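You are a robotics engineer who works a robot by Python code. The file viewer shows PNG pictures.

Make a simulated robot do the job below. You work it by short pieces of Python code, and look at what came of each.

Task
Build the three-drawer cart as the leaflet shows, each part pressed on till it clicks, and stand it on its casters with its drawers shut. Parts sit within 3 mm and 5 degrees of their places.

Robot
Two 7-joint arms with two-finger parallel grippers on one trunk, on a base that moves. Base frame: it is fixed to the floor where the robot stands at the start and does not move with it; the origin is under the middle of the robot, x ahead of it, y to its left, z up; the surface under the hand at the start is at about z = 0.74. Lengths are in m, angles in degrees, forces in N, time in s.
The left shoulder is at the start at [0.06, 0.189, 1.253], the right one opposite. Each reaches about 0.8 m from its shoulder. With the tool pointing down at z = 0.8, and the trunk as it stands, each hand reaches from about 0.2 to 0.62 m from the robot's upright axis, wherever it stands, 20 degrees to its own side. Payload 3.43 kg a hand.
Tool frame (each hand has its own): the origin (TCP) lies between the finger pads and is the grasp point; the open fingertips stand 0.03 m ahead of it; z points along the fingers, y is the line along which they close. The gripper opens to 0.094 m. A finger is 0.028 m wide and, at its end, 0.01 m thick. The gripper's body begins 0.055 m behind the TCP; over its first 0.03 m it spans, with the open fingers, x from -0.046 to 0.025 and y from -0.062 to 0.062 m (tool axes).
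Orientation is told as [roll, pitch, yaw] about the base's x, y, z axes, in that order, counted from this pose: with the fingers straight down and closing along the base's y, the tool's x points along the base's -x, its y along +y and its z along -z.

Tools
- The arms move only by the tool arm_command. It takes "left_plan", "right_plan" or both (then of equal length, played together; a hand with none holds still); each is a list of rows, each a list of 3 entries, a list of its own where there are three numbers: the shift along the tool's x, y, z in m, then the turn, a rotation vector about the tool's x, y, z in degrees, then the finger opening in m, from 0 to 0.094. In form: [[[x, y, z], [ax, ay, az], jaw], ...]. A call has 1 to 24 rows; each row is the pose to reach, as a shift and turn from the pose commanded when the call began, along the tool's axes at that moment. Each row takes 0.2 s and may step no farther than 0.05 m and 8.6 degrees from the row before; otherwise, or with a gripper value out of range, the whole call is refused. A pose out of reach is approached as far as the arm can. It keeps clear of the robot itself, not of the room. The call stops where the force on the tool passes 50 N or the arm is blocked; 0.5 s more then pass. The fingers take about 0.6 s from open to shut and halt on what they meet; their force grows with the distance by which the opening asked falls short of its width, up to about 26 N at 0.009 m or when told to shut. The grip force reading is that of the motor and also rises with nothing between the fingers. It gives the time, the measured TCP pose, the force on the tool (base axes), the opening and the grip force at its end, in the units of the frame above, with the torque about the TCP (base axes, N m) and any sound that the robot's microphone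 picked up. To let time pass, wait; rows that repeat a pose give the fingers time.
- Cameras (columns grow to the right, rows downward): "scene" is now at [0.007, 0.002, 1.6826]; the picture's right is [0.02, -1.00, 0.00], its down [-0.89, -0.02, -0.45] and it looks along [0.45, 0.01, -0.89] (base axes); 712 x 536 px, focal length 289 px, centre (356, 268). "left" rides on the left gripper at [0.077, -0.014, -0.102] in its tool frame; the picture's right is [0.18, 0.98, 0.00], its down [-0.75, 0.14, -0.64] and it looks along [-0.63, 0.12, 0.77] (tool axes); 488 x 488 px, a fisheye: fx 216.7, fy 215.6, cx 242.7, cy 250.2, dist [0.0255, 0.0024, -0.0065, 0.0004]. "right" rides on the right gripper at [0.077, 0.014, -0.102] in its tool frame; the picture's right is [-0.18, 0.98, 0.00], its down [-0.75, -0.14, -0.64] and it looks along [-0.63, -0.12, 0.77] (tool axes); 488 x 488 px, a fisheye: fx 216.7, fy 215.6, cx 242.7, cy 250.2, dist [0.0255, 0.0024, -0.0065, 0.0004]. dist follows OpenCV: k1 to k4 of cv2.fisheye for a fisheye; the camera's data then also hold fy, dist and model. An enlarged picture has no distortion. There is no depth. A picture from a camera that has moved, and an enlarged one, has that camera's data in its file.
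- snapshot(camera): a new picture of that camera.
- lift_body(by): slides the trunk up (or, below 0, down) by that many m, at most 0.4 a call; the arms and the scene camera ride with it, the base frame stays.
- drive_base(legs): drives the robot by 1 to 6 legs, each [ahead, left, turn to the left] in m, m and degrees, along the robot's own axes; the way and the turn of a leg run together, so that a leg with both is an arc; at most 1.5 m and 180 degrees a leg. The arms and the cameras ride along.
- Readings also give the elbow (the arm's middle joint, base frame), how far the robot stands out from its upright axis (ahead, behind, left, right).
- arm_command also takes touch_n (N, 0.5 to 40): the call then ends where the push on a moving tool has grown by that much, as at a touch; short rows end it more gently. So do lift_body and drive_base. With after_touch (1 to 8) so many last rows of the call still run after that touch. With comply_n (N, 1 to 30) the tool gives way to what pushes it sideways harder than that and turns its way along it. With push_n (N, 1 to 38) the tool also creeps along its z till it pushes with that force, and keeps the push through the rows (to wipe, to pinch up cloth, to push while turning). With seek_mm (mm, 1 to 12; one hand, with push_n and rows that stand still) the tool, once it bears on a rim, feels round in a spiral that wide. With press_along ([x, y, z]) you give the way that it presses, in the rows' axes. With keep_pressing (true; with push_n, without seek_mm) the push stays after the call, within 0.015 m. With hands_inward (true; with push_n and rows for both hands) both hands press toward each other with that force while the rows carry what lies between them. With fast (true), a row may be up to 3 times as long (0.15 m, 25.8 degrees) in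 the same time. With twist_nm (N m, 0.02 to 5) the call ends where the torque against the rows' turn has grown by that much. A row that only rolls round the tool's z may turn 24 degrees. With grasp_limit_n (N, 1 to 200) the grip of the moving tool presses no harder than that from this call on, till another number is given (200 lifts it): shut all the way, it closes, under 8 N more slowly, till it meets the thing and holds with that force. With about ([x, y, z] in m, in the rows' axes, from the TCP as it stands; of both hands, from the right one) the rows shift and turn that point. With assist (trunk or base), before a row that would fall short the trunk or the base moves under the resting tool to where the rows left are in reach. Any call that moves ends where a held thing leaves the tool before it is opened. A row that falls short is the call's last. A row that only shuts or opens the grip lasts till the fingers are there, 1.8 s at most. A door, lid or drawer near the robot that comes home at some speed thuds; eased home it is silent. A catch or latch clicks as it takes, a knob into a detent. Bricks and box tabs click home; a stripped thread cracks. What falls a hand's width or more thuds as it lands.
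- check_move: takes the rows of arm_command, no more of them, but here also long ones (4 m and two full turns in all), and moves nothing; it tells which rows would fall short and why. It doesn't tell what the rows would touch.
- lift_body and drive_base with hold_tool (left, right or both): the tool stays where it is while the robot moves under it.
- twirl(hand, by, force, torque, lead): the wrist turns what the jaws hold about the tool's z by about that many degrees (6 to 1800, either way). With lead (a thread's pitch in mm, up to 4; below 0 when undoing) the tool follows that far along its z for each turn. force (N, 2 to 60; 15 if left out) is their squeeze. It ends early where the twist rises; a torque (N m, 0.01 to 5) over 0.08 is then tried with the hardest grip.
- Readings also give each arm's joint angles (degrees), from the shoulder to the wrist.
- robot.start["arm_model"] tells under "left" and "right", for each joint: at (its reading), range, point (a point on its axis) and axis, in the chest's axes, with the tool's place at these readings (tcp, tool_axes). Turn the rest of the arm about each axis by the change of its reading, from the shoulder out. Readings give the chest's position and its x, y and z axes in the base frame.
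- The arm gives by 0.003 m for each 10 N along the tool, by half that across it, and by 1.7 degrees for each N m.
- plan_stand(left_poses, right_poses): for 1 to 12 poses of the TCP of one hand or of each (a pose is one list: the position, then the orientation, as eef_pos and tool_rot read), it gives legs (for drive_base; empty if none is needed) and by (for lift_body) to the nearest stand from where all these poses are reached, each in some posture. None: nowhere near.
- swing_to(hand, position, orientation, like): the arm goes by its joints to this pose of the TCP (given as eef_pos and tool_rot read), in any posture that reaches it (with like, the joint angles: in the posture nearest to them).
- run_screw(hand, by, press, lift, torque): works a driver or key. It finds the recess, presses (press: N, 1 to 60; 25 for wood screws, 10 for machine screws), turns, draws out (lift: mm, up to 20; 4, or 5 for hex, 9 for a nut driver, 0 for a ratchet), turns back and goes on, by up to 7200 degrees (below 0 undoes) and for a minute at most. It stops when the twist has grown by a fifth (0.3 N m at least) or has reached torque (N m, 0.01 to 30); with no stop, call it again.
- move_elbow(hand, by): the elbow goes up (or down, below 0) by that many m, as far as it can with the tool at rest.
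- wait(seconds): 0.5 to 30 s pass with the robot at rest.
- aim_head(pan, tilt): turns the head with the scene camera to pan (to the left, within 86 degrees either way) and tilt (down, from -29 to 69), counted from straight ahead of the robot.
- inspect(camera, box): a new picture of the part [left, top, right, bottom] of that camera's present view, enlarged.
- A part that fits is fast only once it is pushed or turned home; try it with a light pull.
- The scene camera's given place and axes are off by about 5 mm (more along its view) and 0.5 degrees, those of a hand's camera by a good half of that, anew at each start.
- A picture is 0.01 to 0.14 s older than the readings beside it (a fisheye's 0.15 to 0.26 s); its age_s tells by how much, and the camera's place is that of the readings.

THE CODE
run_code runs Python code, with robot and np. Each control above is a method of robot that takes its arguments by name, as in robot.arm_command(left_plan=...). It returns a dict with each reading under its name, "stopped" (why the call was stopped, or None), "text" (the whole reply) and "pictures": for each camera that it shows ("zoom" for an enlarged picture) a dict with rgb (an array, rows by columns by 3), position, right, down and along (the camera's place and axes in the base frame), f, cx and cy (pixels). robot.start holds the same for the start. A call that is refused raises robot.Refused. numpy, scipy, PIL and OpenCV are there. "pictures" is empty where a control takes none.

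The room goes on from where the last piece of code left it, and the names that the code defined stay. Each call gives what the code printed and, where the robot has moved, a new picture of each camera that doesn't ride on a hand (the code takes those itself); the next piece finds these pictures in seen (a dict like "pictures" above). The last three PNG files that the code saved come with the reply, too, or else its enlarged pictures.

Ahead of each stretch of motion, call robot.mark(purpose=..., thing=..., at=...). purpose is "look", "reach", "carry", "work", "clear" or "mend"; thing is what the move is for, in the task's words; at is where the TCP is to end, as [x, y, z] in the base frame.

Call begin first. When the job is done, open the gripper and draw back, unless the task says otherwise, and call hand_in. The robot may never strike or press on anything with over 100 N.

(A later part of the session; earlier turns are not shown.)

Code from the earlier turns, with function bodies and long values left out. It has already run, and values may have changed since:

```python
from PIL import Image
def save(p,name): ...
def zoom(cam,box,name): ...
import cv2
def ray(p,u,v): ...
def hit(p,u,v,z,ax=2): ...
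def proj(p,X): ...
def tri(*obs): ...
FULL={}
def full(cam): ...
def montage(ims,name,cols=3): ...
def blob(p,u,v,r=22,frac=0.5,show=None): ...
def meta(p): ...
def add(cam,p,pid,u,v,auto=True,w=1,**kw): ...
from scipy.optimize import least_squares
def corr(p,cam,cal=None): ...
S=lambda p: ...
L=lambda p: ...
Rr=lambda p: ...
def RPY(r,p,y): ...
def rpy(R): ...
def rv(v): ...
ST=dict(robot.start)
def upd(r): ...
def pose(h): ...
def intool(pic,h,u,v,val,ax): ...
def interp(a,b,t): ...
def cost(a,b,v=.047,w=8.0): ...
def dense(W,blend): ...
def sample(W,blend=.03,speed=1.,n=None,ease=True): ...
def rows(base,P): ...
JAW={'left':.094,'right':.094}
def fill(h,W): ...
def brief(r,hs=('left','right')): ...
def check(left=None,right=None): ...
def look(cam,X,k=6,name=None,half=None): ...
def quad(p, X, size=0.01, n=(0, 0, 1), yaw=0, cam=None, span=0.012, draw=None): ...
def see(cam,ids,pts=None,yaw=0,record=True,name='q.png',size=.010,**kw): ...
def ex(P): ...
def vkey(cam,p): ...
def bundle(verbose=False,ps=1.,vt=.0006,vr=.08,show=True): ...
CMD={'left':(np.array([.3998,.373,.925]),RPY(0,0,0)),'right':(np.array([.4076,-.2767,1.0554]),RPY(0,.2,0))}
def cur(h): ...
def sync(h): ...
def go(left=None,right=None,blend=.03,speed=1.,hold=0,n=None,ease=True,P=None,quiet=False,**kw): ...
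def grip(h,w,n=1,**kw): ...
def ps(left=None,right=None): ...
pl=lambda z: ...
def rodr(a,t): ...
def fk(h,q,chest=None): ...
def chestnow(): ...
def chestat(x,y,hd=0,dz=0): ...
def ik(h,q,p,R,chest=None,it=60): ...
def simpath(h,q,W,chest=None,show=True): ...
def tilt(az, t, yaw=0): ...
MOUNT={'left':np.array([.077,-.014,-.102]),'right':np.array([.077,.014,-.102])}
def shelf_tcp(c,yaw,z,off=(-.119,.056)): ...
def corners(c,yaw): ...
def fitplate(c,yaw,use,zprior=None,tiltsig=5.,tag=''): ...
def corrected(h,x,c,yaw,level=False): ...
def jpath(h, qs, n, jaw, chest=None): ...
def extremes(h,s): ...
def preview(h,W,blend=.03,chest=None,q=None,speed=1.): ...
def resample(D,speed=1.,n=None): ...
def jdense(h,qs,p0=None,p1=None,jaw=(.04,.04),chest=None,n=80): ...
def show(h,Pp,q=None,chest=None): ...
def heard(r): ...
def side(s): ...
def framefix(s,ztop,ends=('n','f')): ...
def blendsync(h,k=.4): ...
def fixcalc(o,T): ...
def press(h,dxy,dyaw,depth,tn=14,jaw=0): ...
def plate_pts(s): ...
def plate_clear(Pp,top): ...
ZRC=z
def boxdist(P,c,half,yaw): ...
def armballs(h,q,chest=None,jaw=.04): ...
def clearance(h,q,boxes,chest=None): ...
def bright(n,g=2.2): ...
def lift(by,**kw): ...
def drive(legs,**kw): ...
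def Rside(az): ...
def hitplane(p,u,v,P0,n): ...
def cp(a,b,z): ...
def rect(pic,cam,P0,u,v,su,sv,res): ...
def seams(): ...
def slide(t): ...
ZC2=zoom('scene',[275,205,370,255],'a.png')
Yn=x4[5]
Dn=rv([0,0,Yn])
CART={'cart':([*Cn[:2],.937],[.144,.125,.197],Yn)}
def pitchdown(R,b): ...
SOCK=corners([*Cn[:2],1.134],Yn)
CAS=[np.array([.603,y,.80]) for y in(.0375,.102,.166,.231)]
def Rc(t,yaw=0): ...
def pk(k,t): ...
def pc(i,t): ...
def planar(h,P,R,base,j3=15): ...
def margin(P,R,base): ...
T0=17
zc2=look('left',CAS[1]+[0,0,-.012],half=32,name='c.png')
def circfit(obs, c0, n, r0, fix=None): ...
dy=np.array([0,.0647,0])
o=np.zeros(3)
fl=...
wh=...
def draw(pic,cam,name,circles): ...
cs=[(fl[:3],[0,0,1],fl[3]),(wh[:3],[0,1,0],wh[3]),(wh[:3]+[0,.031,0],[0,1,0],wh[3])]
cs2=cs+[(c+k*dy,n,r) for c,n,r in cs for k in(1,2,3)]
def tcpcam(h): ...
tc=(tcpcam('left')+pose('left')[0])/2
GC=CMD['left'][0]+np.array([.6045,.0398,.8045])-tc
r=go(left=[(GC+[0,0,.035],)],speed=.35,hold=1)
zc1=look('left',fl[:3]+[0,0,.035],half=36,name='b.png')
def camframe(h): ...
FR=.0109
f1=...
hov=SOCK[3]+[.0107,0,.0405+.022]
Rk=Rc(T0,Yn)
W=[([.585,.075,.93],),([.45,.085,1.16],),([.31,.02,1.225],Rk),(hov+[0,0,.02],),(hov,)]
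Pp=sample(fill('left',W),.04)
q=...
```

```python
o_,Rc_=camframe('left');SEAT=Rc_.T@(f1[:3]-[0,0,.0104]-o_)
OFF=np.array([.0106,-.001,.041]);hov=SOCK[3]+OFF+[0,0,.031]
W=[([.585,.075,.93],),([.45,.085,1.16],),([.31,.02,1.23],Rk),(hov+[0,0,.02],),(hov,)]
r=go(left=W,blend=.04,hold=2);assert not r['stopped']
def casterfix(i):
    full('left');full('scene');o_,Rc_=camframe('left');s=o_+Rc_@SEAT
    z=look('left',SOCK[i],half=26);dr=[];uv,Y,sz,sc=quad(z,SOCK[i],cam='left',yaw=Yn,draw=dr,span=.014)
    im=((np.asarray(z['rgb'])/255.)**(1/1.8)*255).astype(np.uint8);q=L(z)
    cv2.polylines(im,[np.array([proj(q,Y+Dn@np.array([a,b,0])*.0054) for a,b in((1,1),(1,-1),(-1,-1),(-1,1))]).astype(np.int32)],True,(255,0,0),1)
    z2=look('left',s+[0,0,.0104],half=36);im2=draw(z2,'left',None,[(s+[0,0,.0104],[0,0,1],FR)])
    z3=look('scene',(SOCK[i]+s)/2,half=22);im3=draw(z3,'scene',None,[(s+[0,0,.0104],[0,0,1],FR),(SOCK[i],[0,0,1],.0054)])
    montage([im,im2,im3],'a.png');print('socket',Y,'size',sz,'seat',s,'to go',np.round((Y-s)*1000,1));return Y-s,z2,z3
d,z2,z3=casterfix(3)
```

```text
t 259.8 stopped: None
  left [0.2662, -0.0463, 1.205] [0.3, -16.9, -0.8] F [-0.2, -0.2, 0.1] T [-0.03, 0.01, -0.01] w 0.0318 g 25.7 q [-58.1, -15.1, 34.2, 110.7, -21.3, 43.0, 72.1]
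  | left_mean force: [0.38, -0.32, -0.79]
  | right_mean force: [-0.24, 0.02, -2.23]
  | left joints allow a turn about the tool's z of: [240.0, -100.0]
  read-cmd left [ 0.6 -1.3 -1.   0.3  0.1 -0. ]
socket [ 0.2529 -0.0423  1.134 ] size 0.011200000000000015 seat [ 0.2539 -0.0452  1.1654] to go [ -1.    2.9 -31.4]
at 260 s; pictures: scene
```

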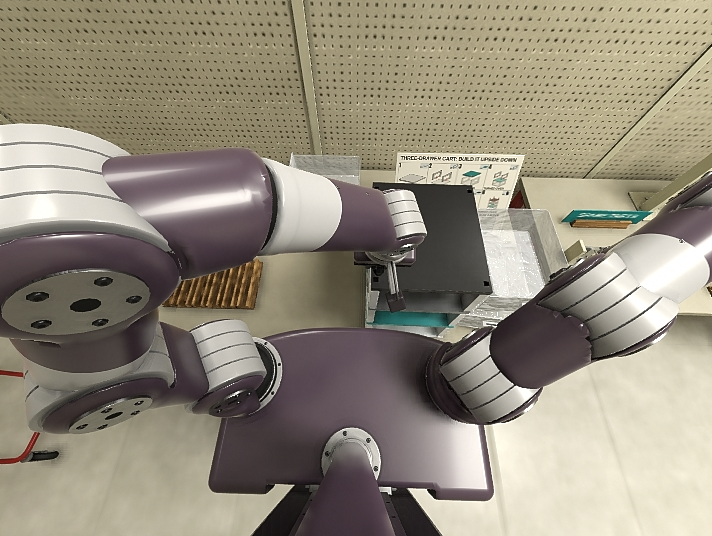

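View /workdir/runs/start0/a.png

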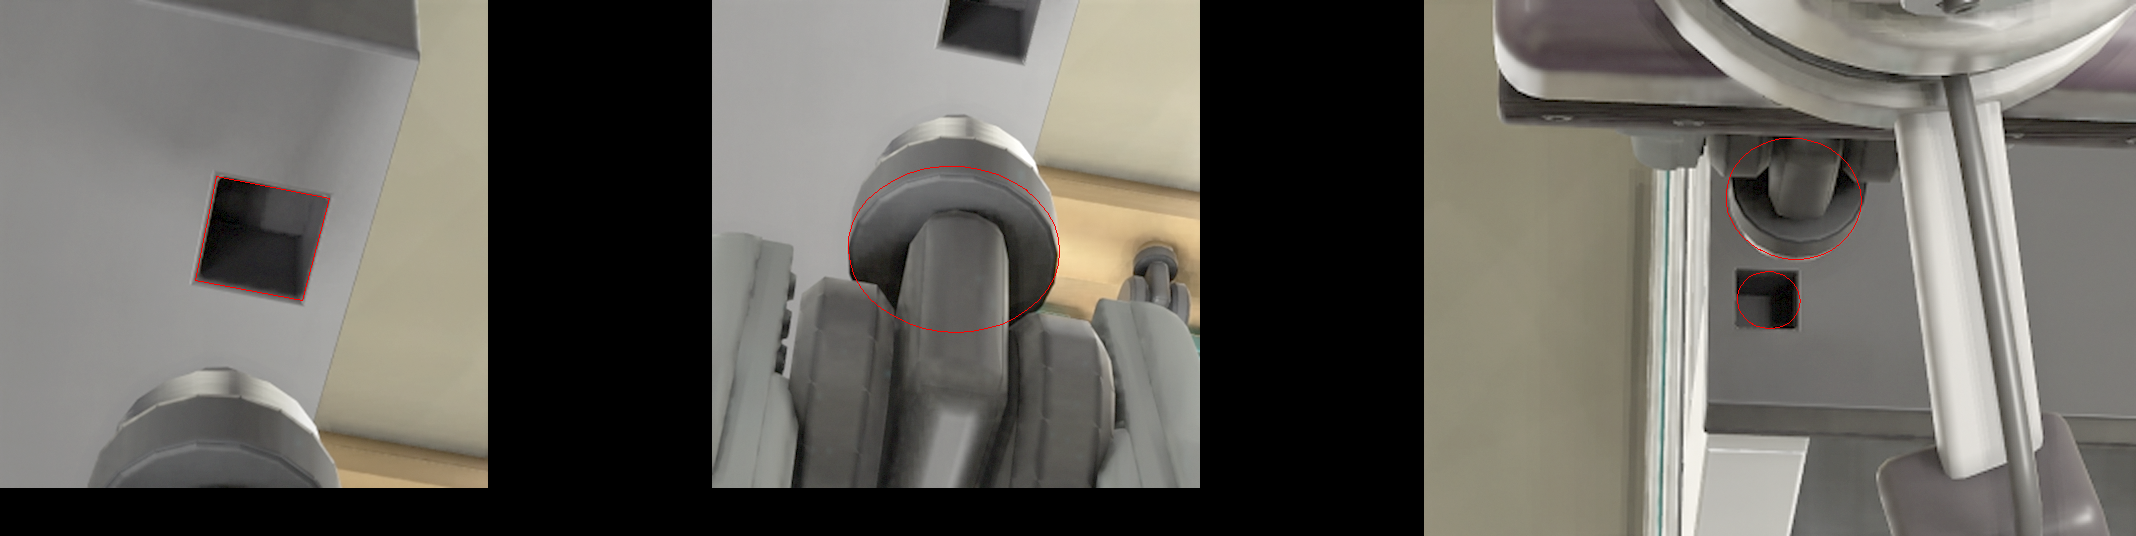

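```python
def pressdown(h,dxy,depth,tn=14,extra=.007):
    p,R=CMD[h];p=p+np.r_[dxy,0];z0=ST[h+'_eef_pos'][2]-CMD[h][0][2];zs=[]
    z=0
    while z<depth-.016: z+=.005;zs.append(z)
    while z<depth-.005: z+=.003;zs.append(z)
    while z<depth+extra: z+=.002;zs.append(z)
    r=go(P={h:[(p-[0,0,z],R,JAW[h]) for z in zs]},touch_n=tn)
    if r['stopped']: CMD[h]=(np.r_[p[:2],r[h+'_eef_pos'][2]-z0*.5],R)
    return r
robot.mark(purpose='work',thing='first caster',at=(SOCK[3]+OFF).tolist())
r=pressdown('left',[-.0017,.0024],.0314)
```

```text
t 262.8 stopped: stopped in row 12 (left hand): the force on the tool changed by as much as was asked; the commanded pose now lies on the row's line, as far along as the tool got
  left [0.2631, -0.045, 1.1734] [0.3, -16.9, -0.8] F [-1.6, 0.8, -0.5] T [-0.02, 0.03, 0.02] w 0.0318 g 26.1 q [-58.1, -12.3, 35.6, 113.6, -24.6, 36.4, 76.4]
  | left joints allow a turn about the tool's z of: [250.0, -90.0]
  | heard: snap
  | stopped in row 12 (left hand): the force on the tool changed by as much as was asked; the commanded pose now lies on the row's line, as far along as the tool got
  read-cmd left [0. 0. 0. 0. 0. 0.]
at 263 s; pictures: scene
```

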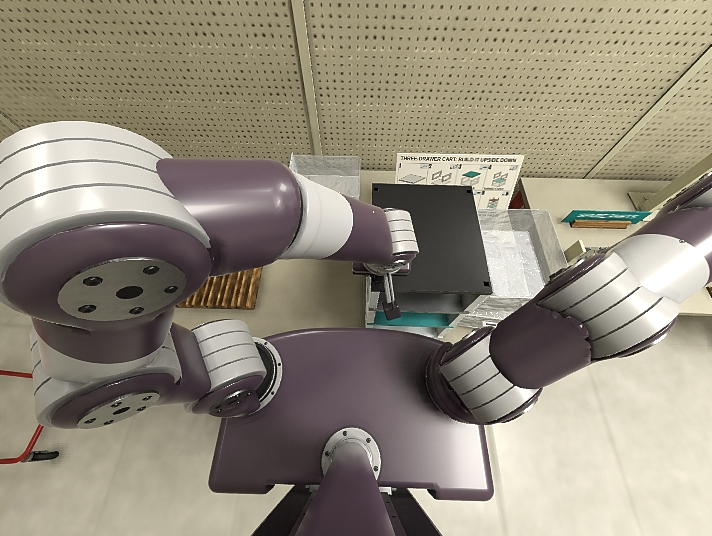

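```python
print(OFF,SEAT,CAS,SOCK,CART)
full('scene')
```

```text
[ 0.0106 -0.001   0.041 ] [ 0.0032 -0.0469  0.143 ] [array([0.603 , 0.0375, 0.8   ]), array([0.603, 0.102, 0.8  ]), array([0.603, 0.166, 0.8  ]), array([0.603, 0.231, 0.8  ])] [[ 0.5044 -0.0469  1.134 ]
 [ 0.5017 -0.2773  1.134 ]
 [ 0.2523 -0.2744  1.134 ]
 [ 0.255  -0.044   1.134 ]] {'cart': ([np.float64(0.3783223903102201), np.float64(-0.16063133068602636), 0.937], [0.144, 0.125, 0.197], np.float64(-0.6667564001358627))}
at 263 s; pictures: none, as the robot has not moved
```

```python
save(FULL['scene'],'a.png')
```

```text
at 263 s; pictures: a.png
```

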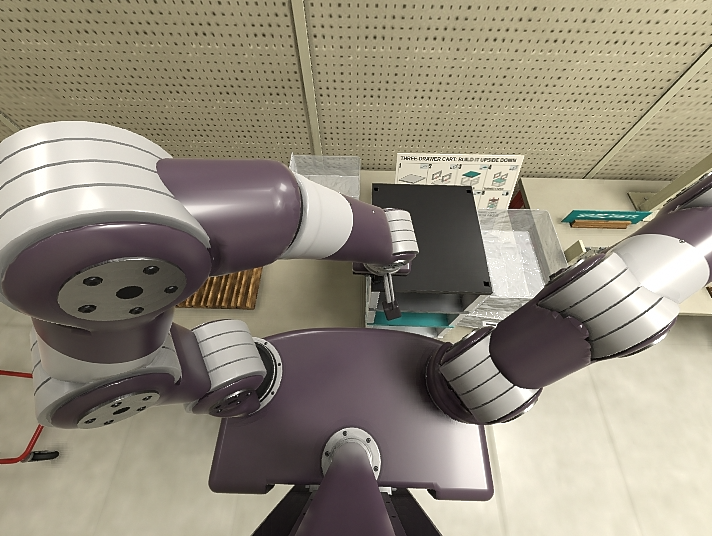

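```python
b=(0,0,0,0.004)
for t in (17,20,23):
    print(t,[round(margin(np.array([.6045,y,.8045]),Rc(t),b),1) for y in(.1035,.168,.2325)],[round(margin(np.array([.5925,y,.8745]),Rc(t),b),1) for y in(.1035,.168,.2325)],round(margin(SOCK[0]+OFF,Rc(t),b),1),round(margin(SOCK[0]+OFF+[0,0,.035],Rc(t),b),1))
p,R=CMD['left']
W=fill('left',[(p+[0,0,.004],R,.05),(p+[0,0,.055],R,.05),([.33,.10,1.20],Rc(17),.05),([.52,.2,.98],Rc(20),.05),([.5925,.2325,.8745],Rc(20),.05)])
Pp=sample(W,.03)
q=show('left',Pp)
q=np.array(ST['left_joint angles'])
for s in Pp:
    q,e=ik('left',q,s[0],s[1]);print(clearance('left',q,CART),end='; ')
check(left=W[1:])
```

```text
17 [np.float64(12.5), np.float64(15.0), np.float64(14.4)] [np.float64(15.7), np.float64(13.7), np.float64(14.2)] 3.5 -2.2
20 [np.float64(13.5), np.float64(11.2), np.float64(11.7)] [np.float64(10.3), np.float64(8.3), np.float64(8.7)] 7.5 1.8
23 [np.float64(7.9), np.float64(5.6), np.float64(6.1)] [np.float64(4.9), np.float64(2.9), np.float64(3.3)] 11.3 5.7
[ 0.264 -0.043  1.176] [-57. -13.  35. 114. -24.  36.  76.] 0.000 minz 1.138 maxx 0.293 y -0.105 0.020
[ 0.264 -0.043  1.204] [-57. -13.  31. 114. -22.  41.  72.] 0.000 minz 1.166 maxx 0.293 y -0.105 0.020
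[ 0.278 -0.013  1.223] [-51. -15.  25. 119. -20.  42.  64.] 0.000 minz 1.185 maxx 0.306 y -0.075 0.050
[0.297 0.029 1.214] [-41. -16.  24. 124. -18.  37.  54.] 0.000 minz 1.177 maxx 0.325 y -0.034 0.091
[0.316 0.07  1.206] [-30. -16.  23. 127. -16.  32.  42.] 0.000 minz 1.169 maxx 0.344 y 0.008 0.132
[0.34  0.104 1.188] [-20. -16.  28. 125. -13.  27.  31.] 0.000 minz 1.151 maxx 0.367 y 0.042 0.166
[0.368 0.12  1.156] [-15. -13.  38. 117. -12.  21.  25.] 0.000 minz 1.118 maxx 0.395 y 0.058 0.182
[0.397 0.135 1.123] [-10.  -9.  45. 109. -11.  17.  20.] 0.000 minz 1.085 maxx 0.423 y 0.073 0.197
[0.425 0.15  1.09 ] [ -7.  -2.  50. 101.  -9.  13.  15.] 0.000 minz 1.052 maxx 0.451 y 0.088 0.212
[0.453 0.165 1.057] [-4.  6. 52. 94. -6. 10. 10.] 0.000 minz 1.019 maxx 0.479 y 0.103 0.227
[0.482 0.18  1.024] [-1. 16. 51. 87. -2.  7.  3.] 0.000 minz 0.986 maxx 0.507 y 0.118 0.242
[0.51  0.195 0.991] [ 1. 25. 50. 78.  5.  7. -6.] 0.000 minz 0.953 maxx 0.535 y 0.133 0.257
[0.537 0.208 0.955] [  3.  35.  49.  69.   9.   8. -11.] 0.000 minz 0.918 maxx 0.562 y 0.146 0.270
[0.562 0.219 0.919] [  4.  46.  46.  59.  10.  10. -14.] 0.000 minz 0.881 maxx 0.587 y 0.157 0.281
[0.582 0.228 0.889] [  5.  55.  42.  51.  10.  12. -14.] 0.000 minz 0.852 maxx 0.608 y 0.166 0.290
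[0.592 0.232 0.874] [  6.  61.  39.  47.   9.  13. -14.] 0.000 minz 0.837 maxx 0.618 y 0.171 0.294
cart 0.088(body); cart 0.116(body); cart 0.134(body); cart 0.126(body); cart 0.125(body); cart 0.125(body); cart 0.115(body); cart 0.113(body); cart 0.124(body); cart 0.139(body); cart 0.154(body); cart 0.169(body); cart 0.182(body); cart 0.194(body); cart 0.203(body); cart 0.208(body); every row is in reach
at 263 s; pictures: scene
```

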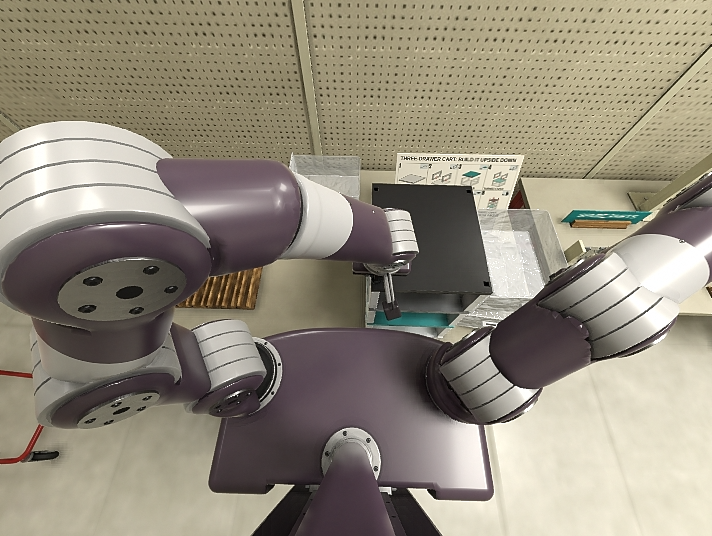

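```python
p,R=CMD['left']
robot.mark(purpose='clear',thing='caster',at=[float(x) for x in p+[0,0,.055]])
grip('left',.05,quiet=True)
robot.mark(purpose='reach',thing='caster',at=[.6045,.2325,.8045])
r=go(left=[(p+[0,0,.058],R,.05),([.33,.10,1.205],Rc(17),.05),([.52,.2,.98],Rc(20),.05),([.5925,.2325,.8745],Rc(20),.05)],hold=2)
full('left');full('scene')
z=look('left',[.605,.2325,.7955],half=45);z2=look('scene',[.605,.2325,.7955],half=30)
montage([draw(z,'left',None,[(np.array([.605,.2325+d,.7955]),[0,1,0],.018) for d in(-.015,.015)]),draw(z2,'scene',None,[(np.array([.605,.2325+d,.7955]),[0,1,0],.018) for d in(-.015,.015)])],'a.png')
save(FULL['left'],'b.png')
```

```text
t 268.5 stopped: None
  left [0.5943, 0.2332, 0.875] [0.3, -20.1, -0.2] F [-0.1, 0.7, -0.2] T [0.0, 0.0, 0.01] w 0.0494 g 0.1 q [5.5, 66.8, 23.3, 61.4, 11.9, 8.7, -17.2]
  | left_mean force: [0.61, 0.1, -0.2]
  | right_mean force: [0.16, 0.41, -2.71]
  | left joints allow a turn about the tool's z of: [330.0, -20.0]
  read-cmd left [ 1.8  0.7  0.5  0.3 -0.1 -0.1]
at 269 s; pictures: scene, a.png, b.png
```

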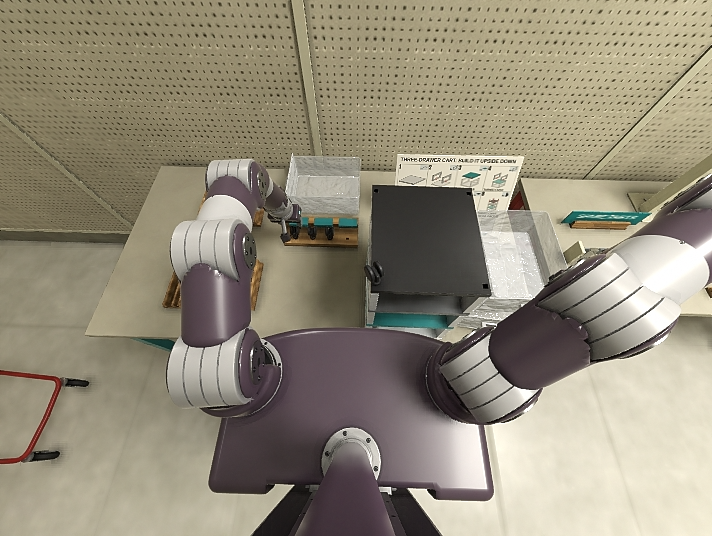

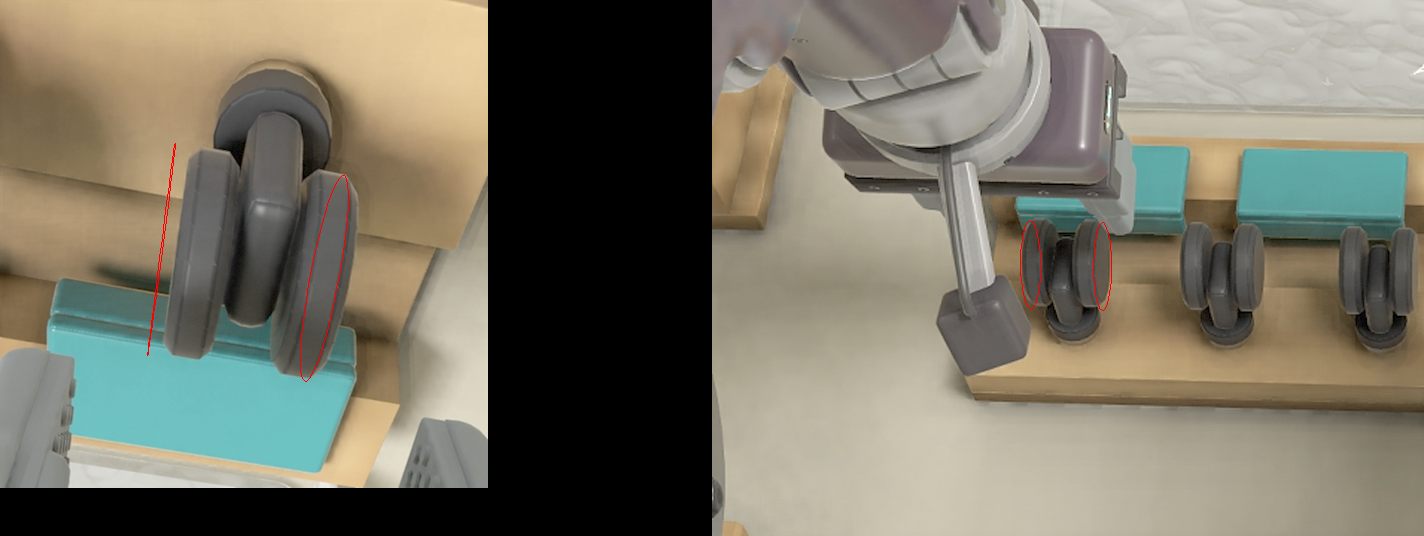

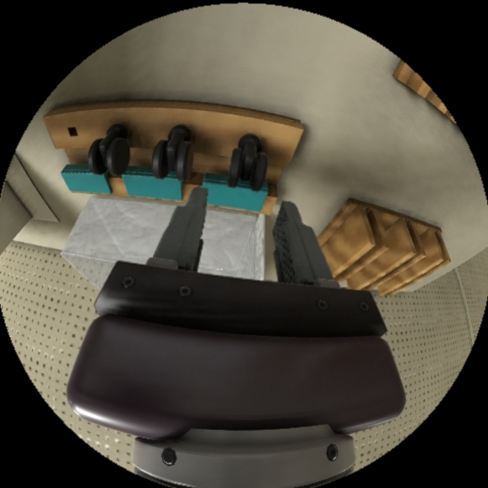

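```python
H1=[look('left',[.665,y,.77],half=42) for y in(.225,.13,.037)]
H2=[look('scene',[.665,y,.77],half=24) for y in(.225,.13,.037)]
g=lambda z:((np.asarray(z['rgb'])/255.)**(1/1.6)*255).astype(np.uint8)
montage([g(z) for z in H1],'a.png');montage([g(z) for z in H2[:2]],'b.png',cols=2)
for z in H1+H2: print(np.asarray(z['rgb']).shape)
```

```text
(488, 488, 3)
(488, 488, 3)
(488, 488, 3)
(536, 712, 3)
(536, 712, 3)
(536, 712, 3)
at 269 s; pictures: a.png, b.png
```

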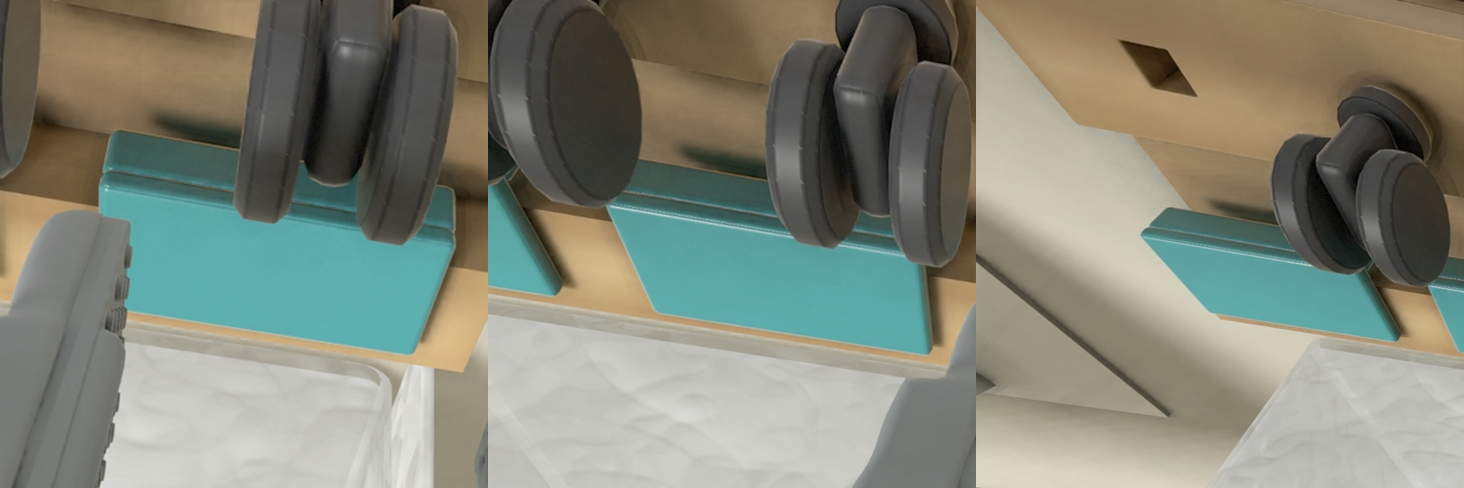

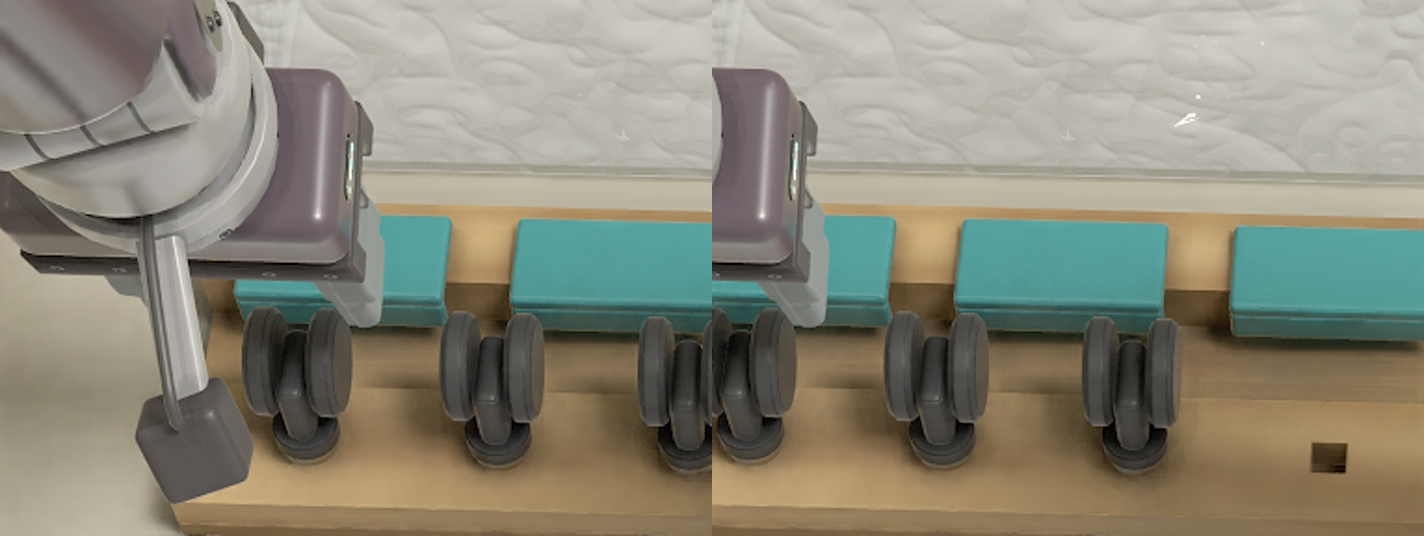

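```python
HH1,HH2=H1,H2
G=np.array([.6035,.2338,.8045])
r=go(left=[(G+[-.003,0,.03],Rc(20),.05),(G,Rc(20),.05)],speed=.7)
r=grip('left',0)
robot.mark(purpose='carry',thing='caster',at=[float(x) for x in SOCK[0]+OFF])
r=go(left=[(G+[0,0,.035],Rc(20),0)],speed=.3,hold=2)
full('left');save(FULL['left'],'b.png')
# seat for this tilt, in the camera's frame
o_,Rc_=camframe('left');Rt=pose('left')[1];M=Rc_.T@Rt
SEAT17=SEAT.copy()
SEAT=SEAT17+M@(Rc(20).T-Rc(17).T)@(-OFF);print(SEAT)
s=o_+Rc_@SEAT;print('seat',s,s-pose('left')[0])
z2=look('left',s+[0,0,.0104],half=36);im2=draw(z2,'left',None,[(s+[0,0,.0104],[0,0,1],FR)])
full('scene');z3=look('scene',s,half=22);im3=draw(z3,'scene',None,[(s+[0,0,.0104],[0,0,1],FR)])
montage([im2,im3],'a.png')
```

```text
t 269.8 stopped: None
  left [0.6049, 0.2348, 0.8045] [0.3, -20.1, -0.2] F [0.5, 0.5, -0.6] T [-0.02, 0.02, 0.01] w 0.0494 g 0.0 q [5.6, 83.9, 17.7, 47.8, 9.8, 10.8, -15.1]
  | left joints allow a turn about the tool's z of: [160.0, -190.0]
  read-cmd left [ 1.4  1.   0.   0.3 -0.1 -0.1]
t 270.8 stopped: None
  left [0.6051, 0.2344, 0.8047] [0.1, -19.8, 0.0] F [-1.1, 1.6, 0.2] T [-0.04, 0.03, 0.0] w 0.0315 g 25.9 q [5.6, 83.9, 17.5, 47.7, 9.9, 11.1, -15.2]
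  | left_mean force: [0.26, 0.02, -0.05]
  | right_mean force: [-0.3, 0.1, -2.1]
  | left joints allow a turn about the tool's z of: [160.0, -190.0]
  read-cmd left [1.6 0.6 0.2 0.1 0.2 0. ]
t 272.1 stopped: None
  left [0.6046, 0.2326, 0.8396] [0.1, -19.8, 0.0] F [-0.2, 0.3, 0.2] T [0.0, -0.02, 0.02] w 0.0315 g 25.5 q [5.5, 76.1, 19.9, 53.6, 10.1, 10.8, -15.3]
  | left_mean force: [0.14, -0.54, 0.12]
  | right_mean force: [-0.02, 0.0, -2.34]
  | left joints allow a turn about the tool's z of: [160.0, -190.0]
  read-cmd left [ 1.1 -1.2  0.1  0.1  0.2  0. ]
[ 0.0035 -0.0475  0.1409]
seat [0.5935 0.2344 0.8002] [-0.0111  0.0018 -0.0394]
at 272 s; pictures: scene, b.png, a.png
```

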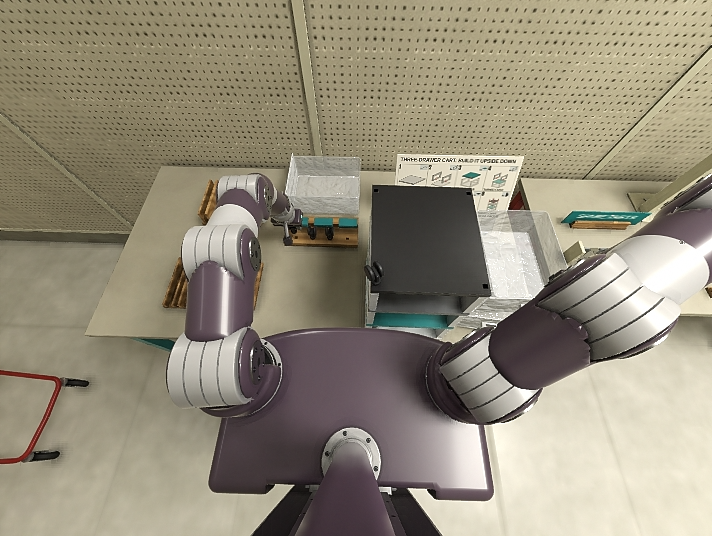

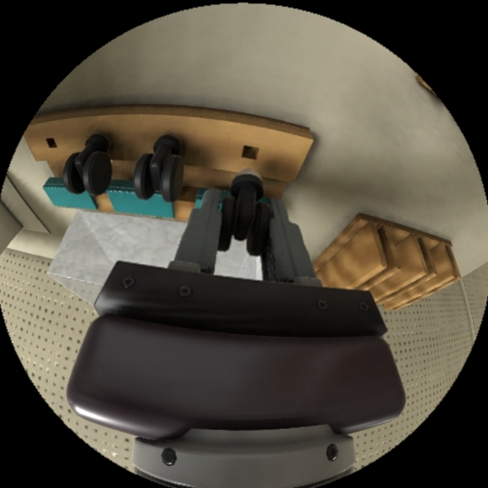

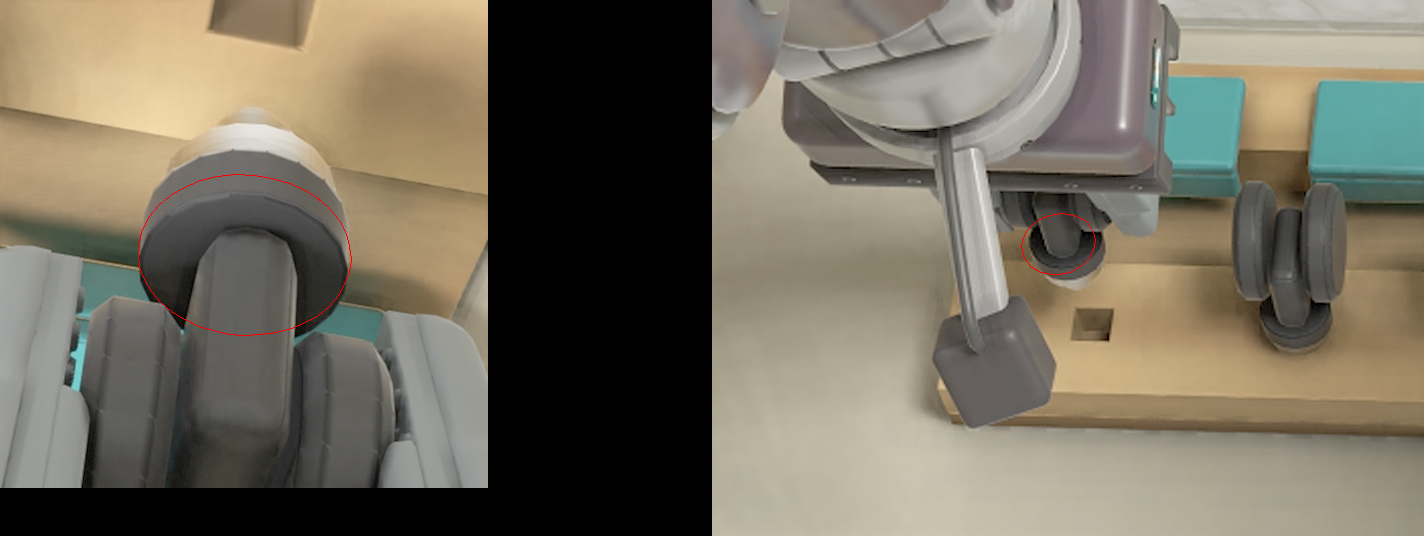

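```python
print('FR',FR)
im=((np.asarray(z2['rgb'])/255.)**(1/2.2)*255).astype(np.uint8)[80:380,100:400]
Image.fromarray(im).resize((900,900),Image.BICUBIC).save('a.png')
```

```text
FR 0.0109
at 272 s; pictures: a.png
```

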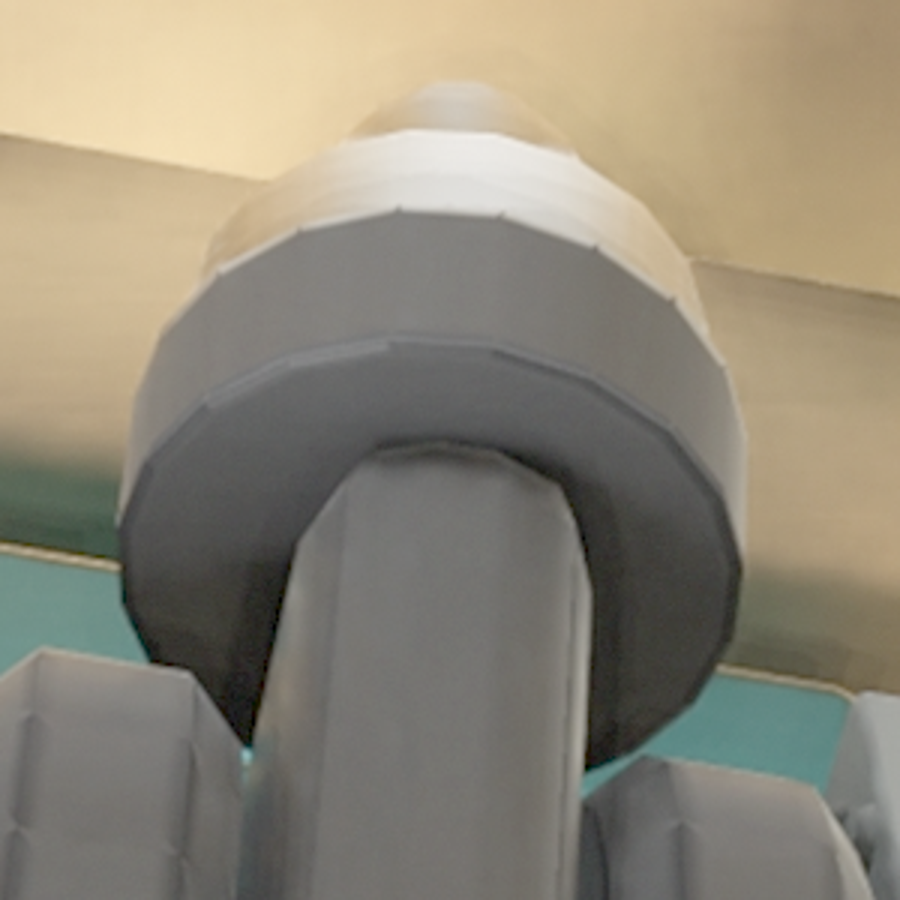

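```python
pts=[(392,335),(293,357),(205,400),(145,462),(118,530),(124,603),(150,662),(495,343),(595,377),(675,430),(727,497),(745,570),(735,640),(697,703)]
uv=[(100+u/3,80+v/3) for u,v in pts]
c0=s+[0,0,.0104]
x=circfit([(L(z2),uv,np.zeros(3))],c0,[0,0,1],FR,fix=lambda x:[(x[3]-FR)*1e5]);print('r fixed',np.round((x[:3]-c0)*1000,1))
x2=circfit([(L(z2),uv,np.zeros(3))],c0,[0,0,1],FR,fix=lambda x:[(x[2]-c0[2])*1e5]);print('z fixed',np.round((x2[:3]-c0)*1000,1))
print('expected seat z from rack', .8396-.041, 'seat',s)
```

```text
[0.5959 0.2348 0.8102 0.0109] res 0.09
r fixed [ 2.4  0.4 -0.4]
[0.5955 0.2347 0.8106 0.0109] res 0.09
z fixed [2.  0.3 0. ]
expected seat z from rack 0.7986 seat [0.5935 0.2344 0.8002]
at 272 s; pictures: none, as the robot has not moved
```

```python
s=x[:3]-[0,0,.0104];SEAT=Rc_.T@(s-o_)
OFF2=np.array([.0088,-.001,.040])
T=SOCK[0]+OFF2+[0,0,.031];Rt=Rc(20,Yn)
W=fill('left',[([.585,.21,.90],Rc(20),0),([.52,.09,1.15],Rt,0),([.512,.05,1.212],Rt,0),(T+[0,0,.004],Rt,0),(T,Rt,0)])
Pp=sample(W,.03);q=show('left',Pp)
rc=check(left=W[1:])
if 'every row' in rc['text']:
    r=go(left=W[1:],hold=2);d,z2,z3=casterfix(0)
```

```text
[0.597 0.225 0.861] [  5.  70.  22.  59.  11.   9. -15.] 0.000 minz 0.824 maxx 0.622 y 0.163 0.287
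[0.585 0.209 0.901] [  3.  61.  24.  68.   9.   7. -11.] 0.000 minz 0.863 maxx 0.610 y 0.147 0.271
[0.575 0.191 0.94 ] [ 0. 53. 24. 75.  3.  7. -3.] 0.000 minz 0.902 maxx 0.600 y 0.129 0.253
[0.564 0.172 0.979] [-2. 46. 25. 81. -3.  8.  5.] 0.000 minz 0.941 maxx 0.590 y 0.110 0.234
[0.554 0.153 1.018] [-4. 39. 25. 86. -7. 11. 11.] 0.000 minz 0.980 maxx 0.580 y 0.091 0.216
[0.544 0.135 1.057] [-7. 32. 24. 90. -9. 14. 15.] 0.000 minz 1.019 maxx 0.569 y 0.072 0.197
[0.534 0.116 1.096] [-10.  27.  23.  92. -10.  18.  18.] 0.000 minz 1.058 maxx 0.559 y 0.054 0.178
[0.524 0.097 1.135] [-13.  22.  21.  94. -10.  24.  21.] 0.000 minz 1.097 maxx 0.549 y 0.035 0.160
[0.517 0.075 1.173] [-16.  19.  19.  94. -10.  30.  23.] 0.000 minz 1.135 maxx 0.542 y 0.013 0.138
[0.513 0.046 1.206] [-20.  18.  16.  92. -11.  36.  27.] 0.000 minz 1.168 maxx 0.538 y -0.016 0.109
[0.513 0.003 1.211] [-26.  21.  15.  87. -13.  40.  34.] 0.000 minz 1.173 maxx 0.538 y -0.059 0.065
[ 0.513 -0.033  1.209] [-30.  24.  13.  83. -14.  42.  38.] 0.000 minz 1.172 maxx 0.538 y -0.095 0.030
[ 0.513 -0.048  1.205] [-32.  26.  13.  82. -15.  43.  40.] 0.000 minz 1.167 maxx 0.538 y -0.110 0.015
every row is in reach
t 275.2 stopped: None
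  left [0.5129, -0.0487, 1.2048] [0.0, -19.8, -0.9] F [-0.2, 0.1, -0.3] T [0.0, -0.01, 0.02] w 0.0315 g 25.6 q [-31.5, 25.2, 14.8, 80.2, -14.5, 43.2, 39.6]
  | left_mean force: [0.18, -0.72, -0.71]
  | right_mean force: [-0.07, 0.25, -2.16]
  | left joints allow a turn about the tool's z of: [210.0, -130.0]
  read-cmd left [-0.3 -0.8 -0.2  0.   0.2 -0.2]
socket [ 0.5011 -0.0445  1.134 ] size 0.010733333333333348 seat [ 0.5046 -0.0483  1.1644] to go [ -3.5   3.8 -30.4]
at 275 s; pictures: scene
```

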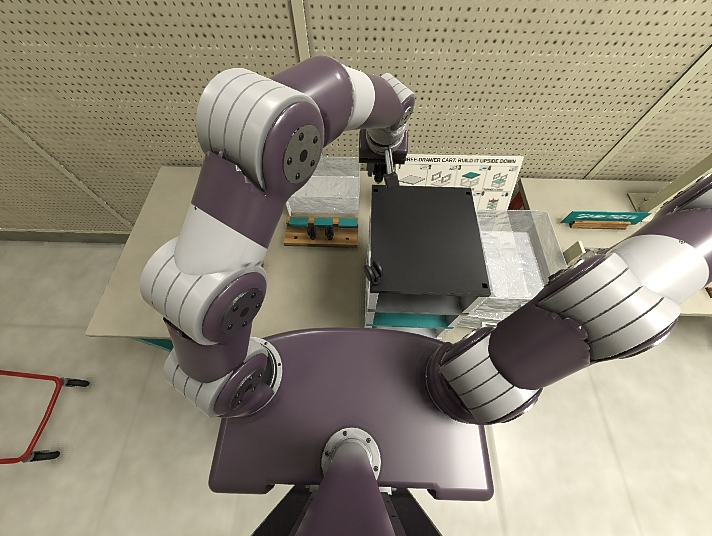

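View a.png

```text
The path a.png is not an absolute path, it should start with `/`. Maybe you meant /a.png?
```

```python
import os;print(os.getcwd())
Image.open('a.png').copy().save('c.png')
```

```text
/workdir/runs/start0
at 275 s; pictures: none, as the robot has not moved
```

View /workdir/runs/start0/a.png

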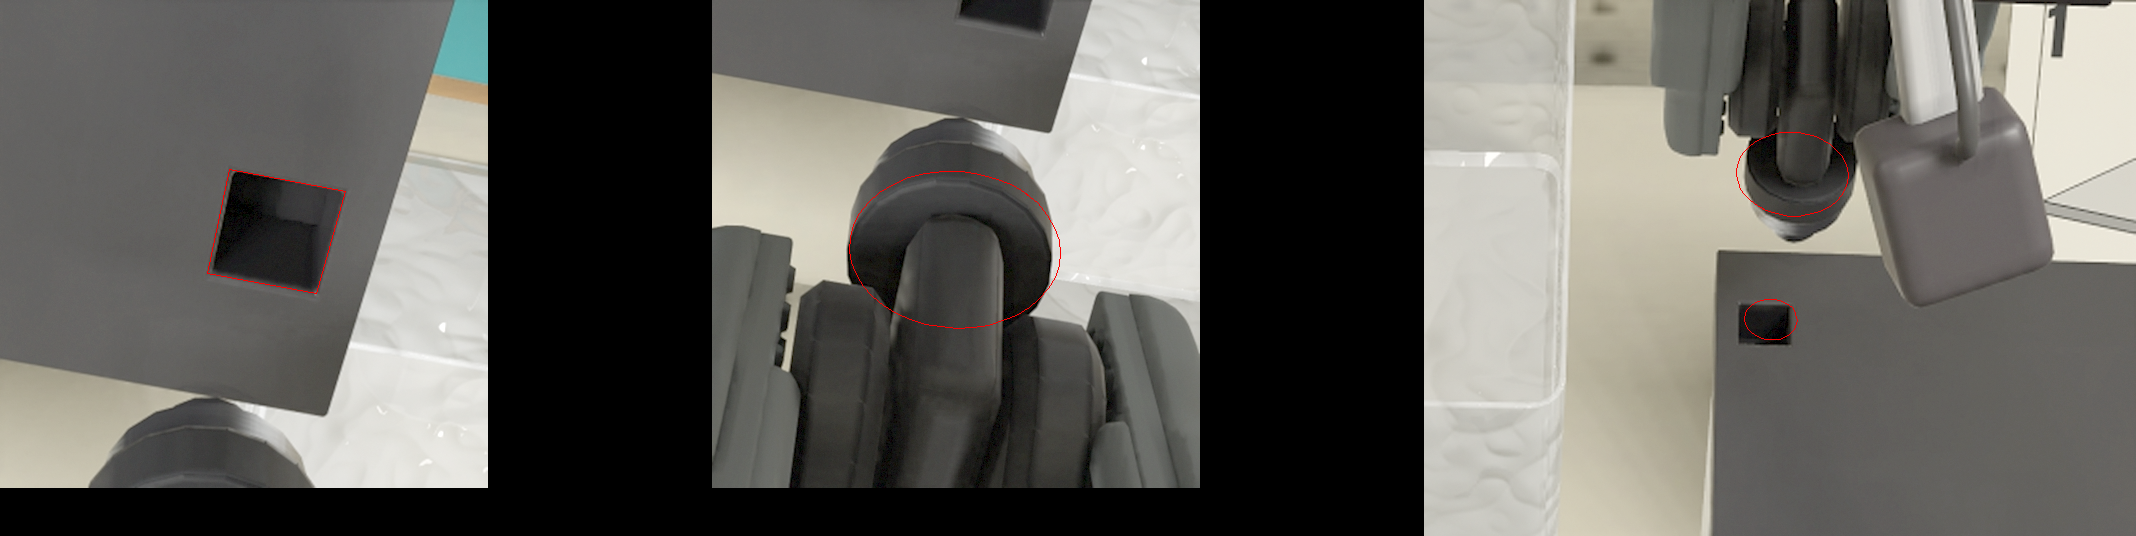

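```python
robot.mark(purpose='work',thing='caster',at=[float(x) for x in CMD['left'][0]+[-.0044,.004,-.031]])
r=pressdown('left',[-.0046,.0042],.0305);print(r.get('heard'))
full('left');z=look('left',SOCK[0],half=45);im=draw(z,'left',None,[]);full('scene');z3=look('scene',SOCK[0],half=22)
montage([im,draw(z3,'scene',None,[])],'b.png')
```

```text
t 277.6 stopped: stopped in row 9 (left hand): the force on the tool changed by as much as was asked; the commanded pose now lies on the row's line, as far along as the tool got
  left [0.5096, -0.0446, 1.1855] [-0.2, -20.6, -1.0] F [-0.5, -0.5, 1.2] T [0.01, -0.01, 0.03] w 0.0315 g 26.7 q [-31.4, 24.4, 17.1, 82.8, -16.2, 38.8, 41.5]
  | left joints allow a turn about the tool's z of: [210.0, -130.0]
  | stopped in row 9 (left hand): the force on the tool changed by as much as was asked; the commanded pose now lies on the row's line, as far along as the tool got
  read-cmd left [0. 0. 0. 0. 0. 0.]
None
at 278 s; pictures: scene, b.png
```

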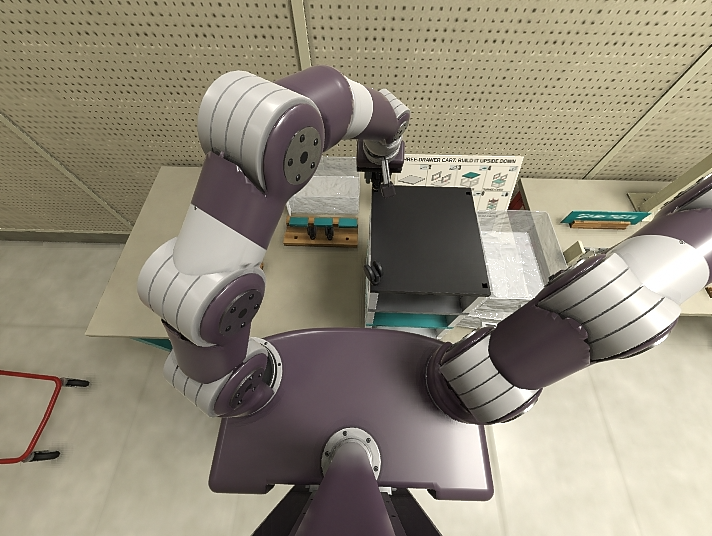

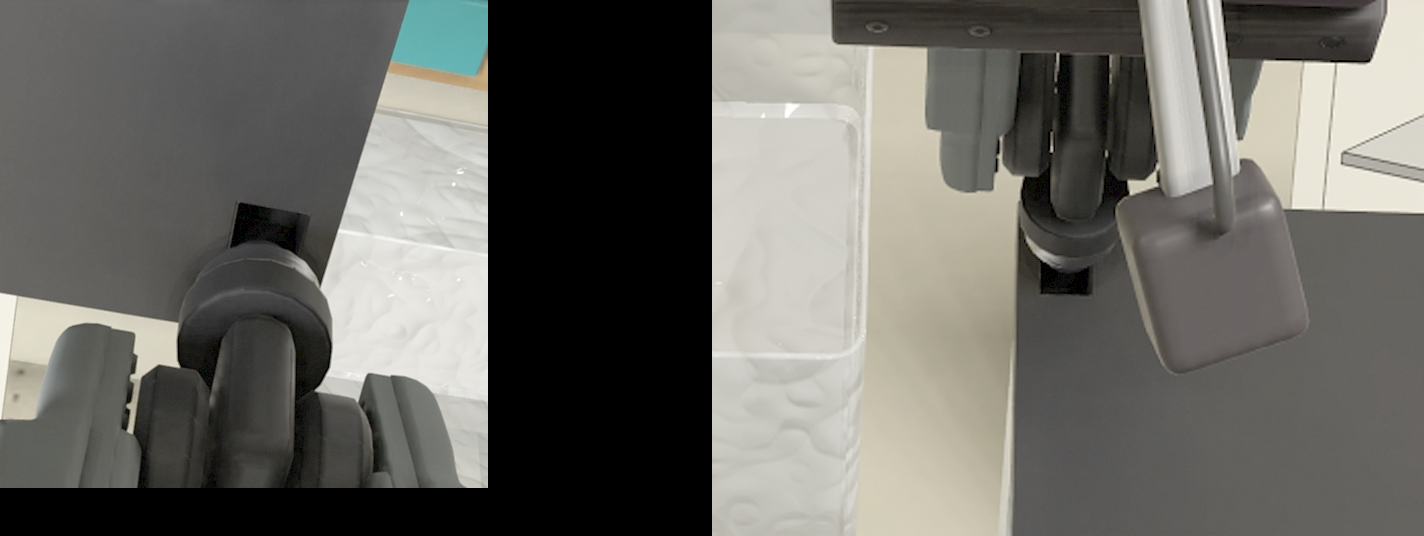

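```python
zl=look('left',SOCK[0]+[0,0,.012],half=32);zs=look('scene',SOCK[0]+[0,0,.012],half=12)
g=lambda z,k=2.4:((np.asarray(z['rgb'])/255.)**(1/k)*255).astype(np.uint8)
Image.fromarray(g(zl)).resize((976,976),Image.BICUBIC).save('l1.png');Image.fromarray(g(zs)).resize((1424,1072),Image.BICUBIC).save('s1.png')
```

```text
at 278 s; pictures: l1.png, s1.png
```

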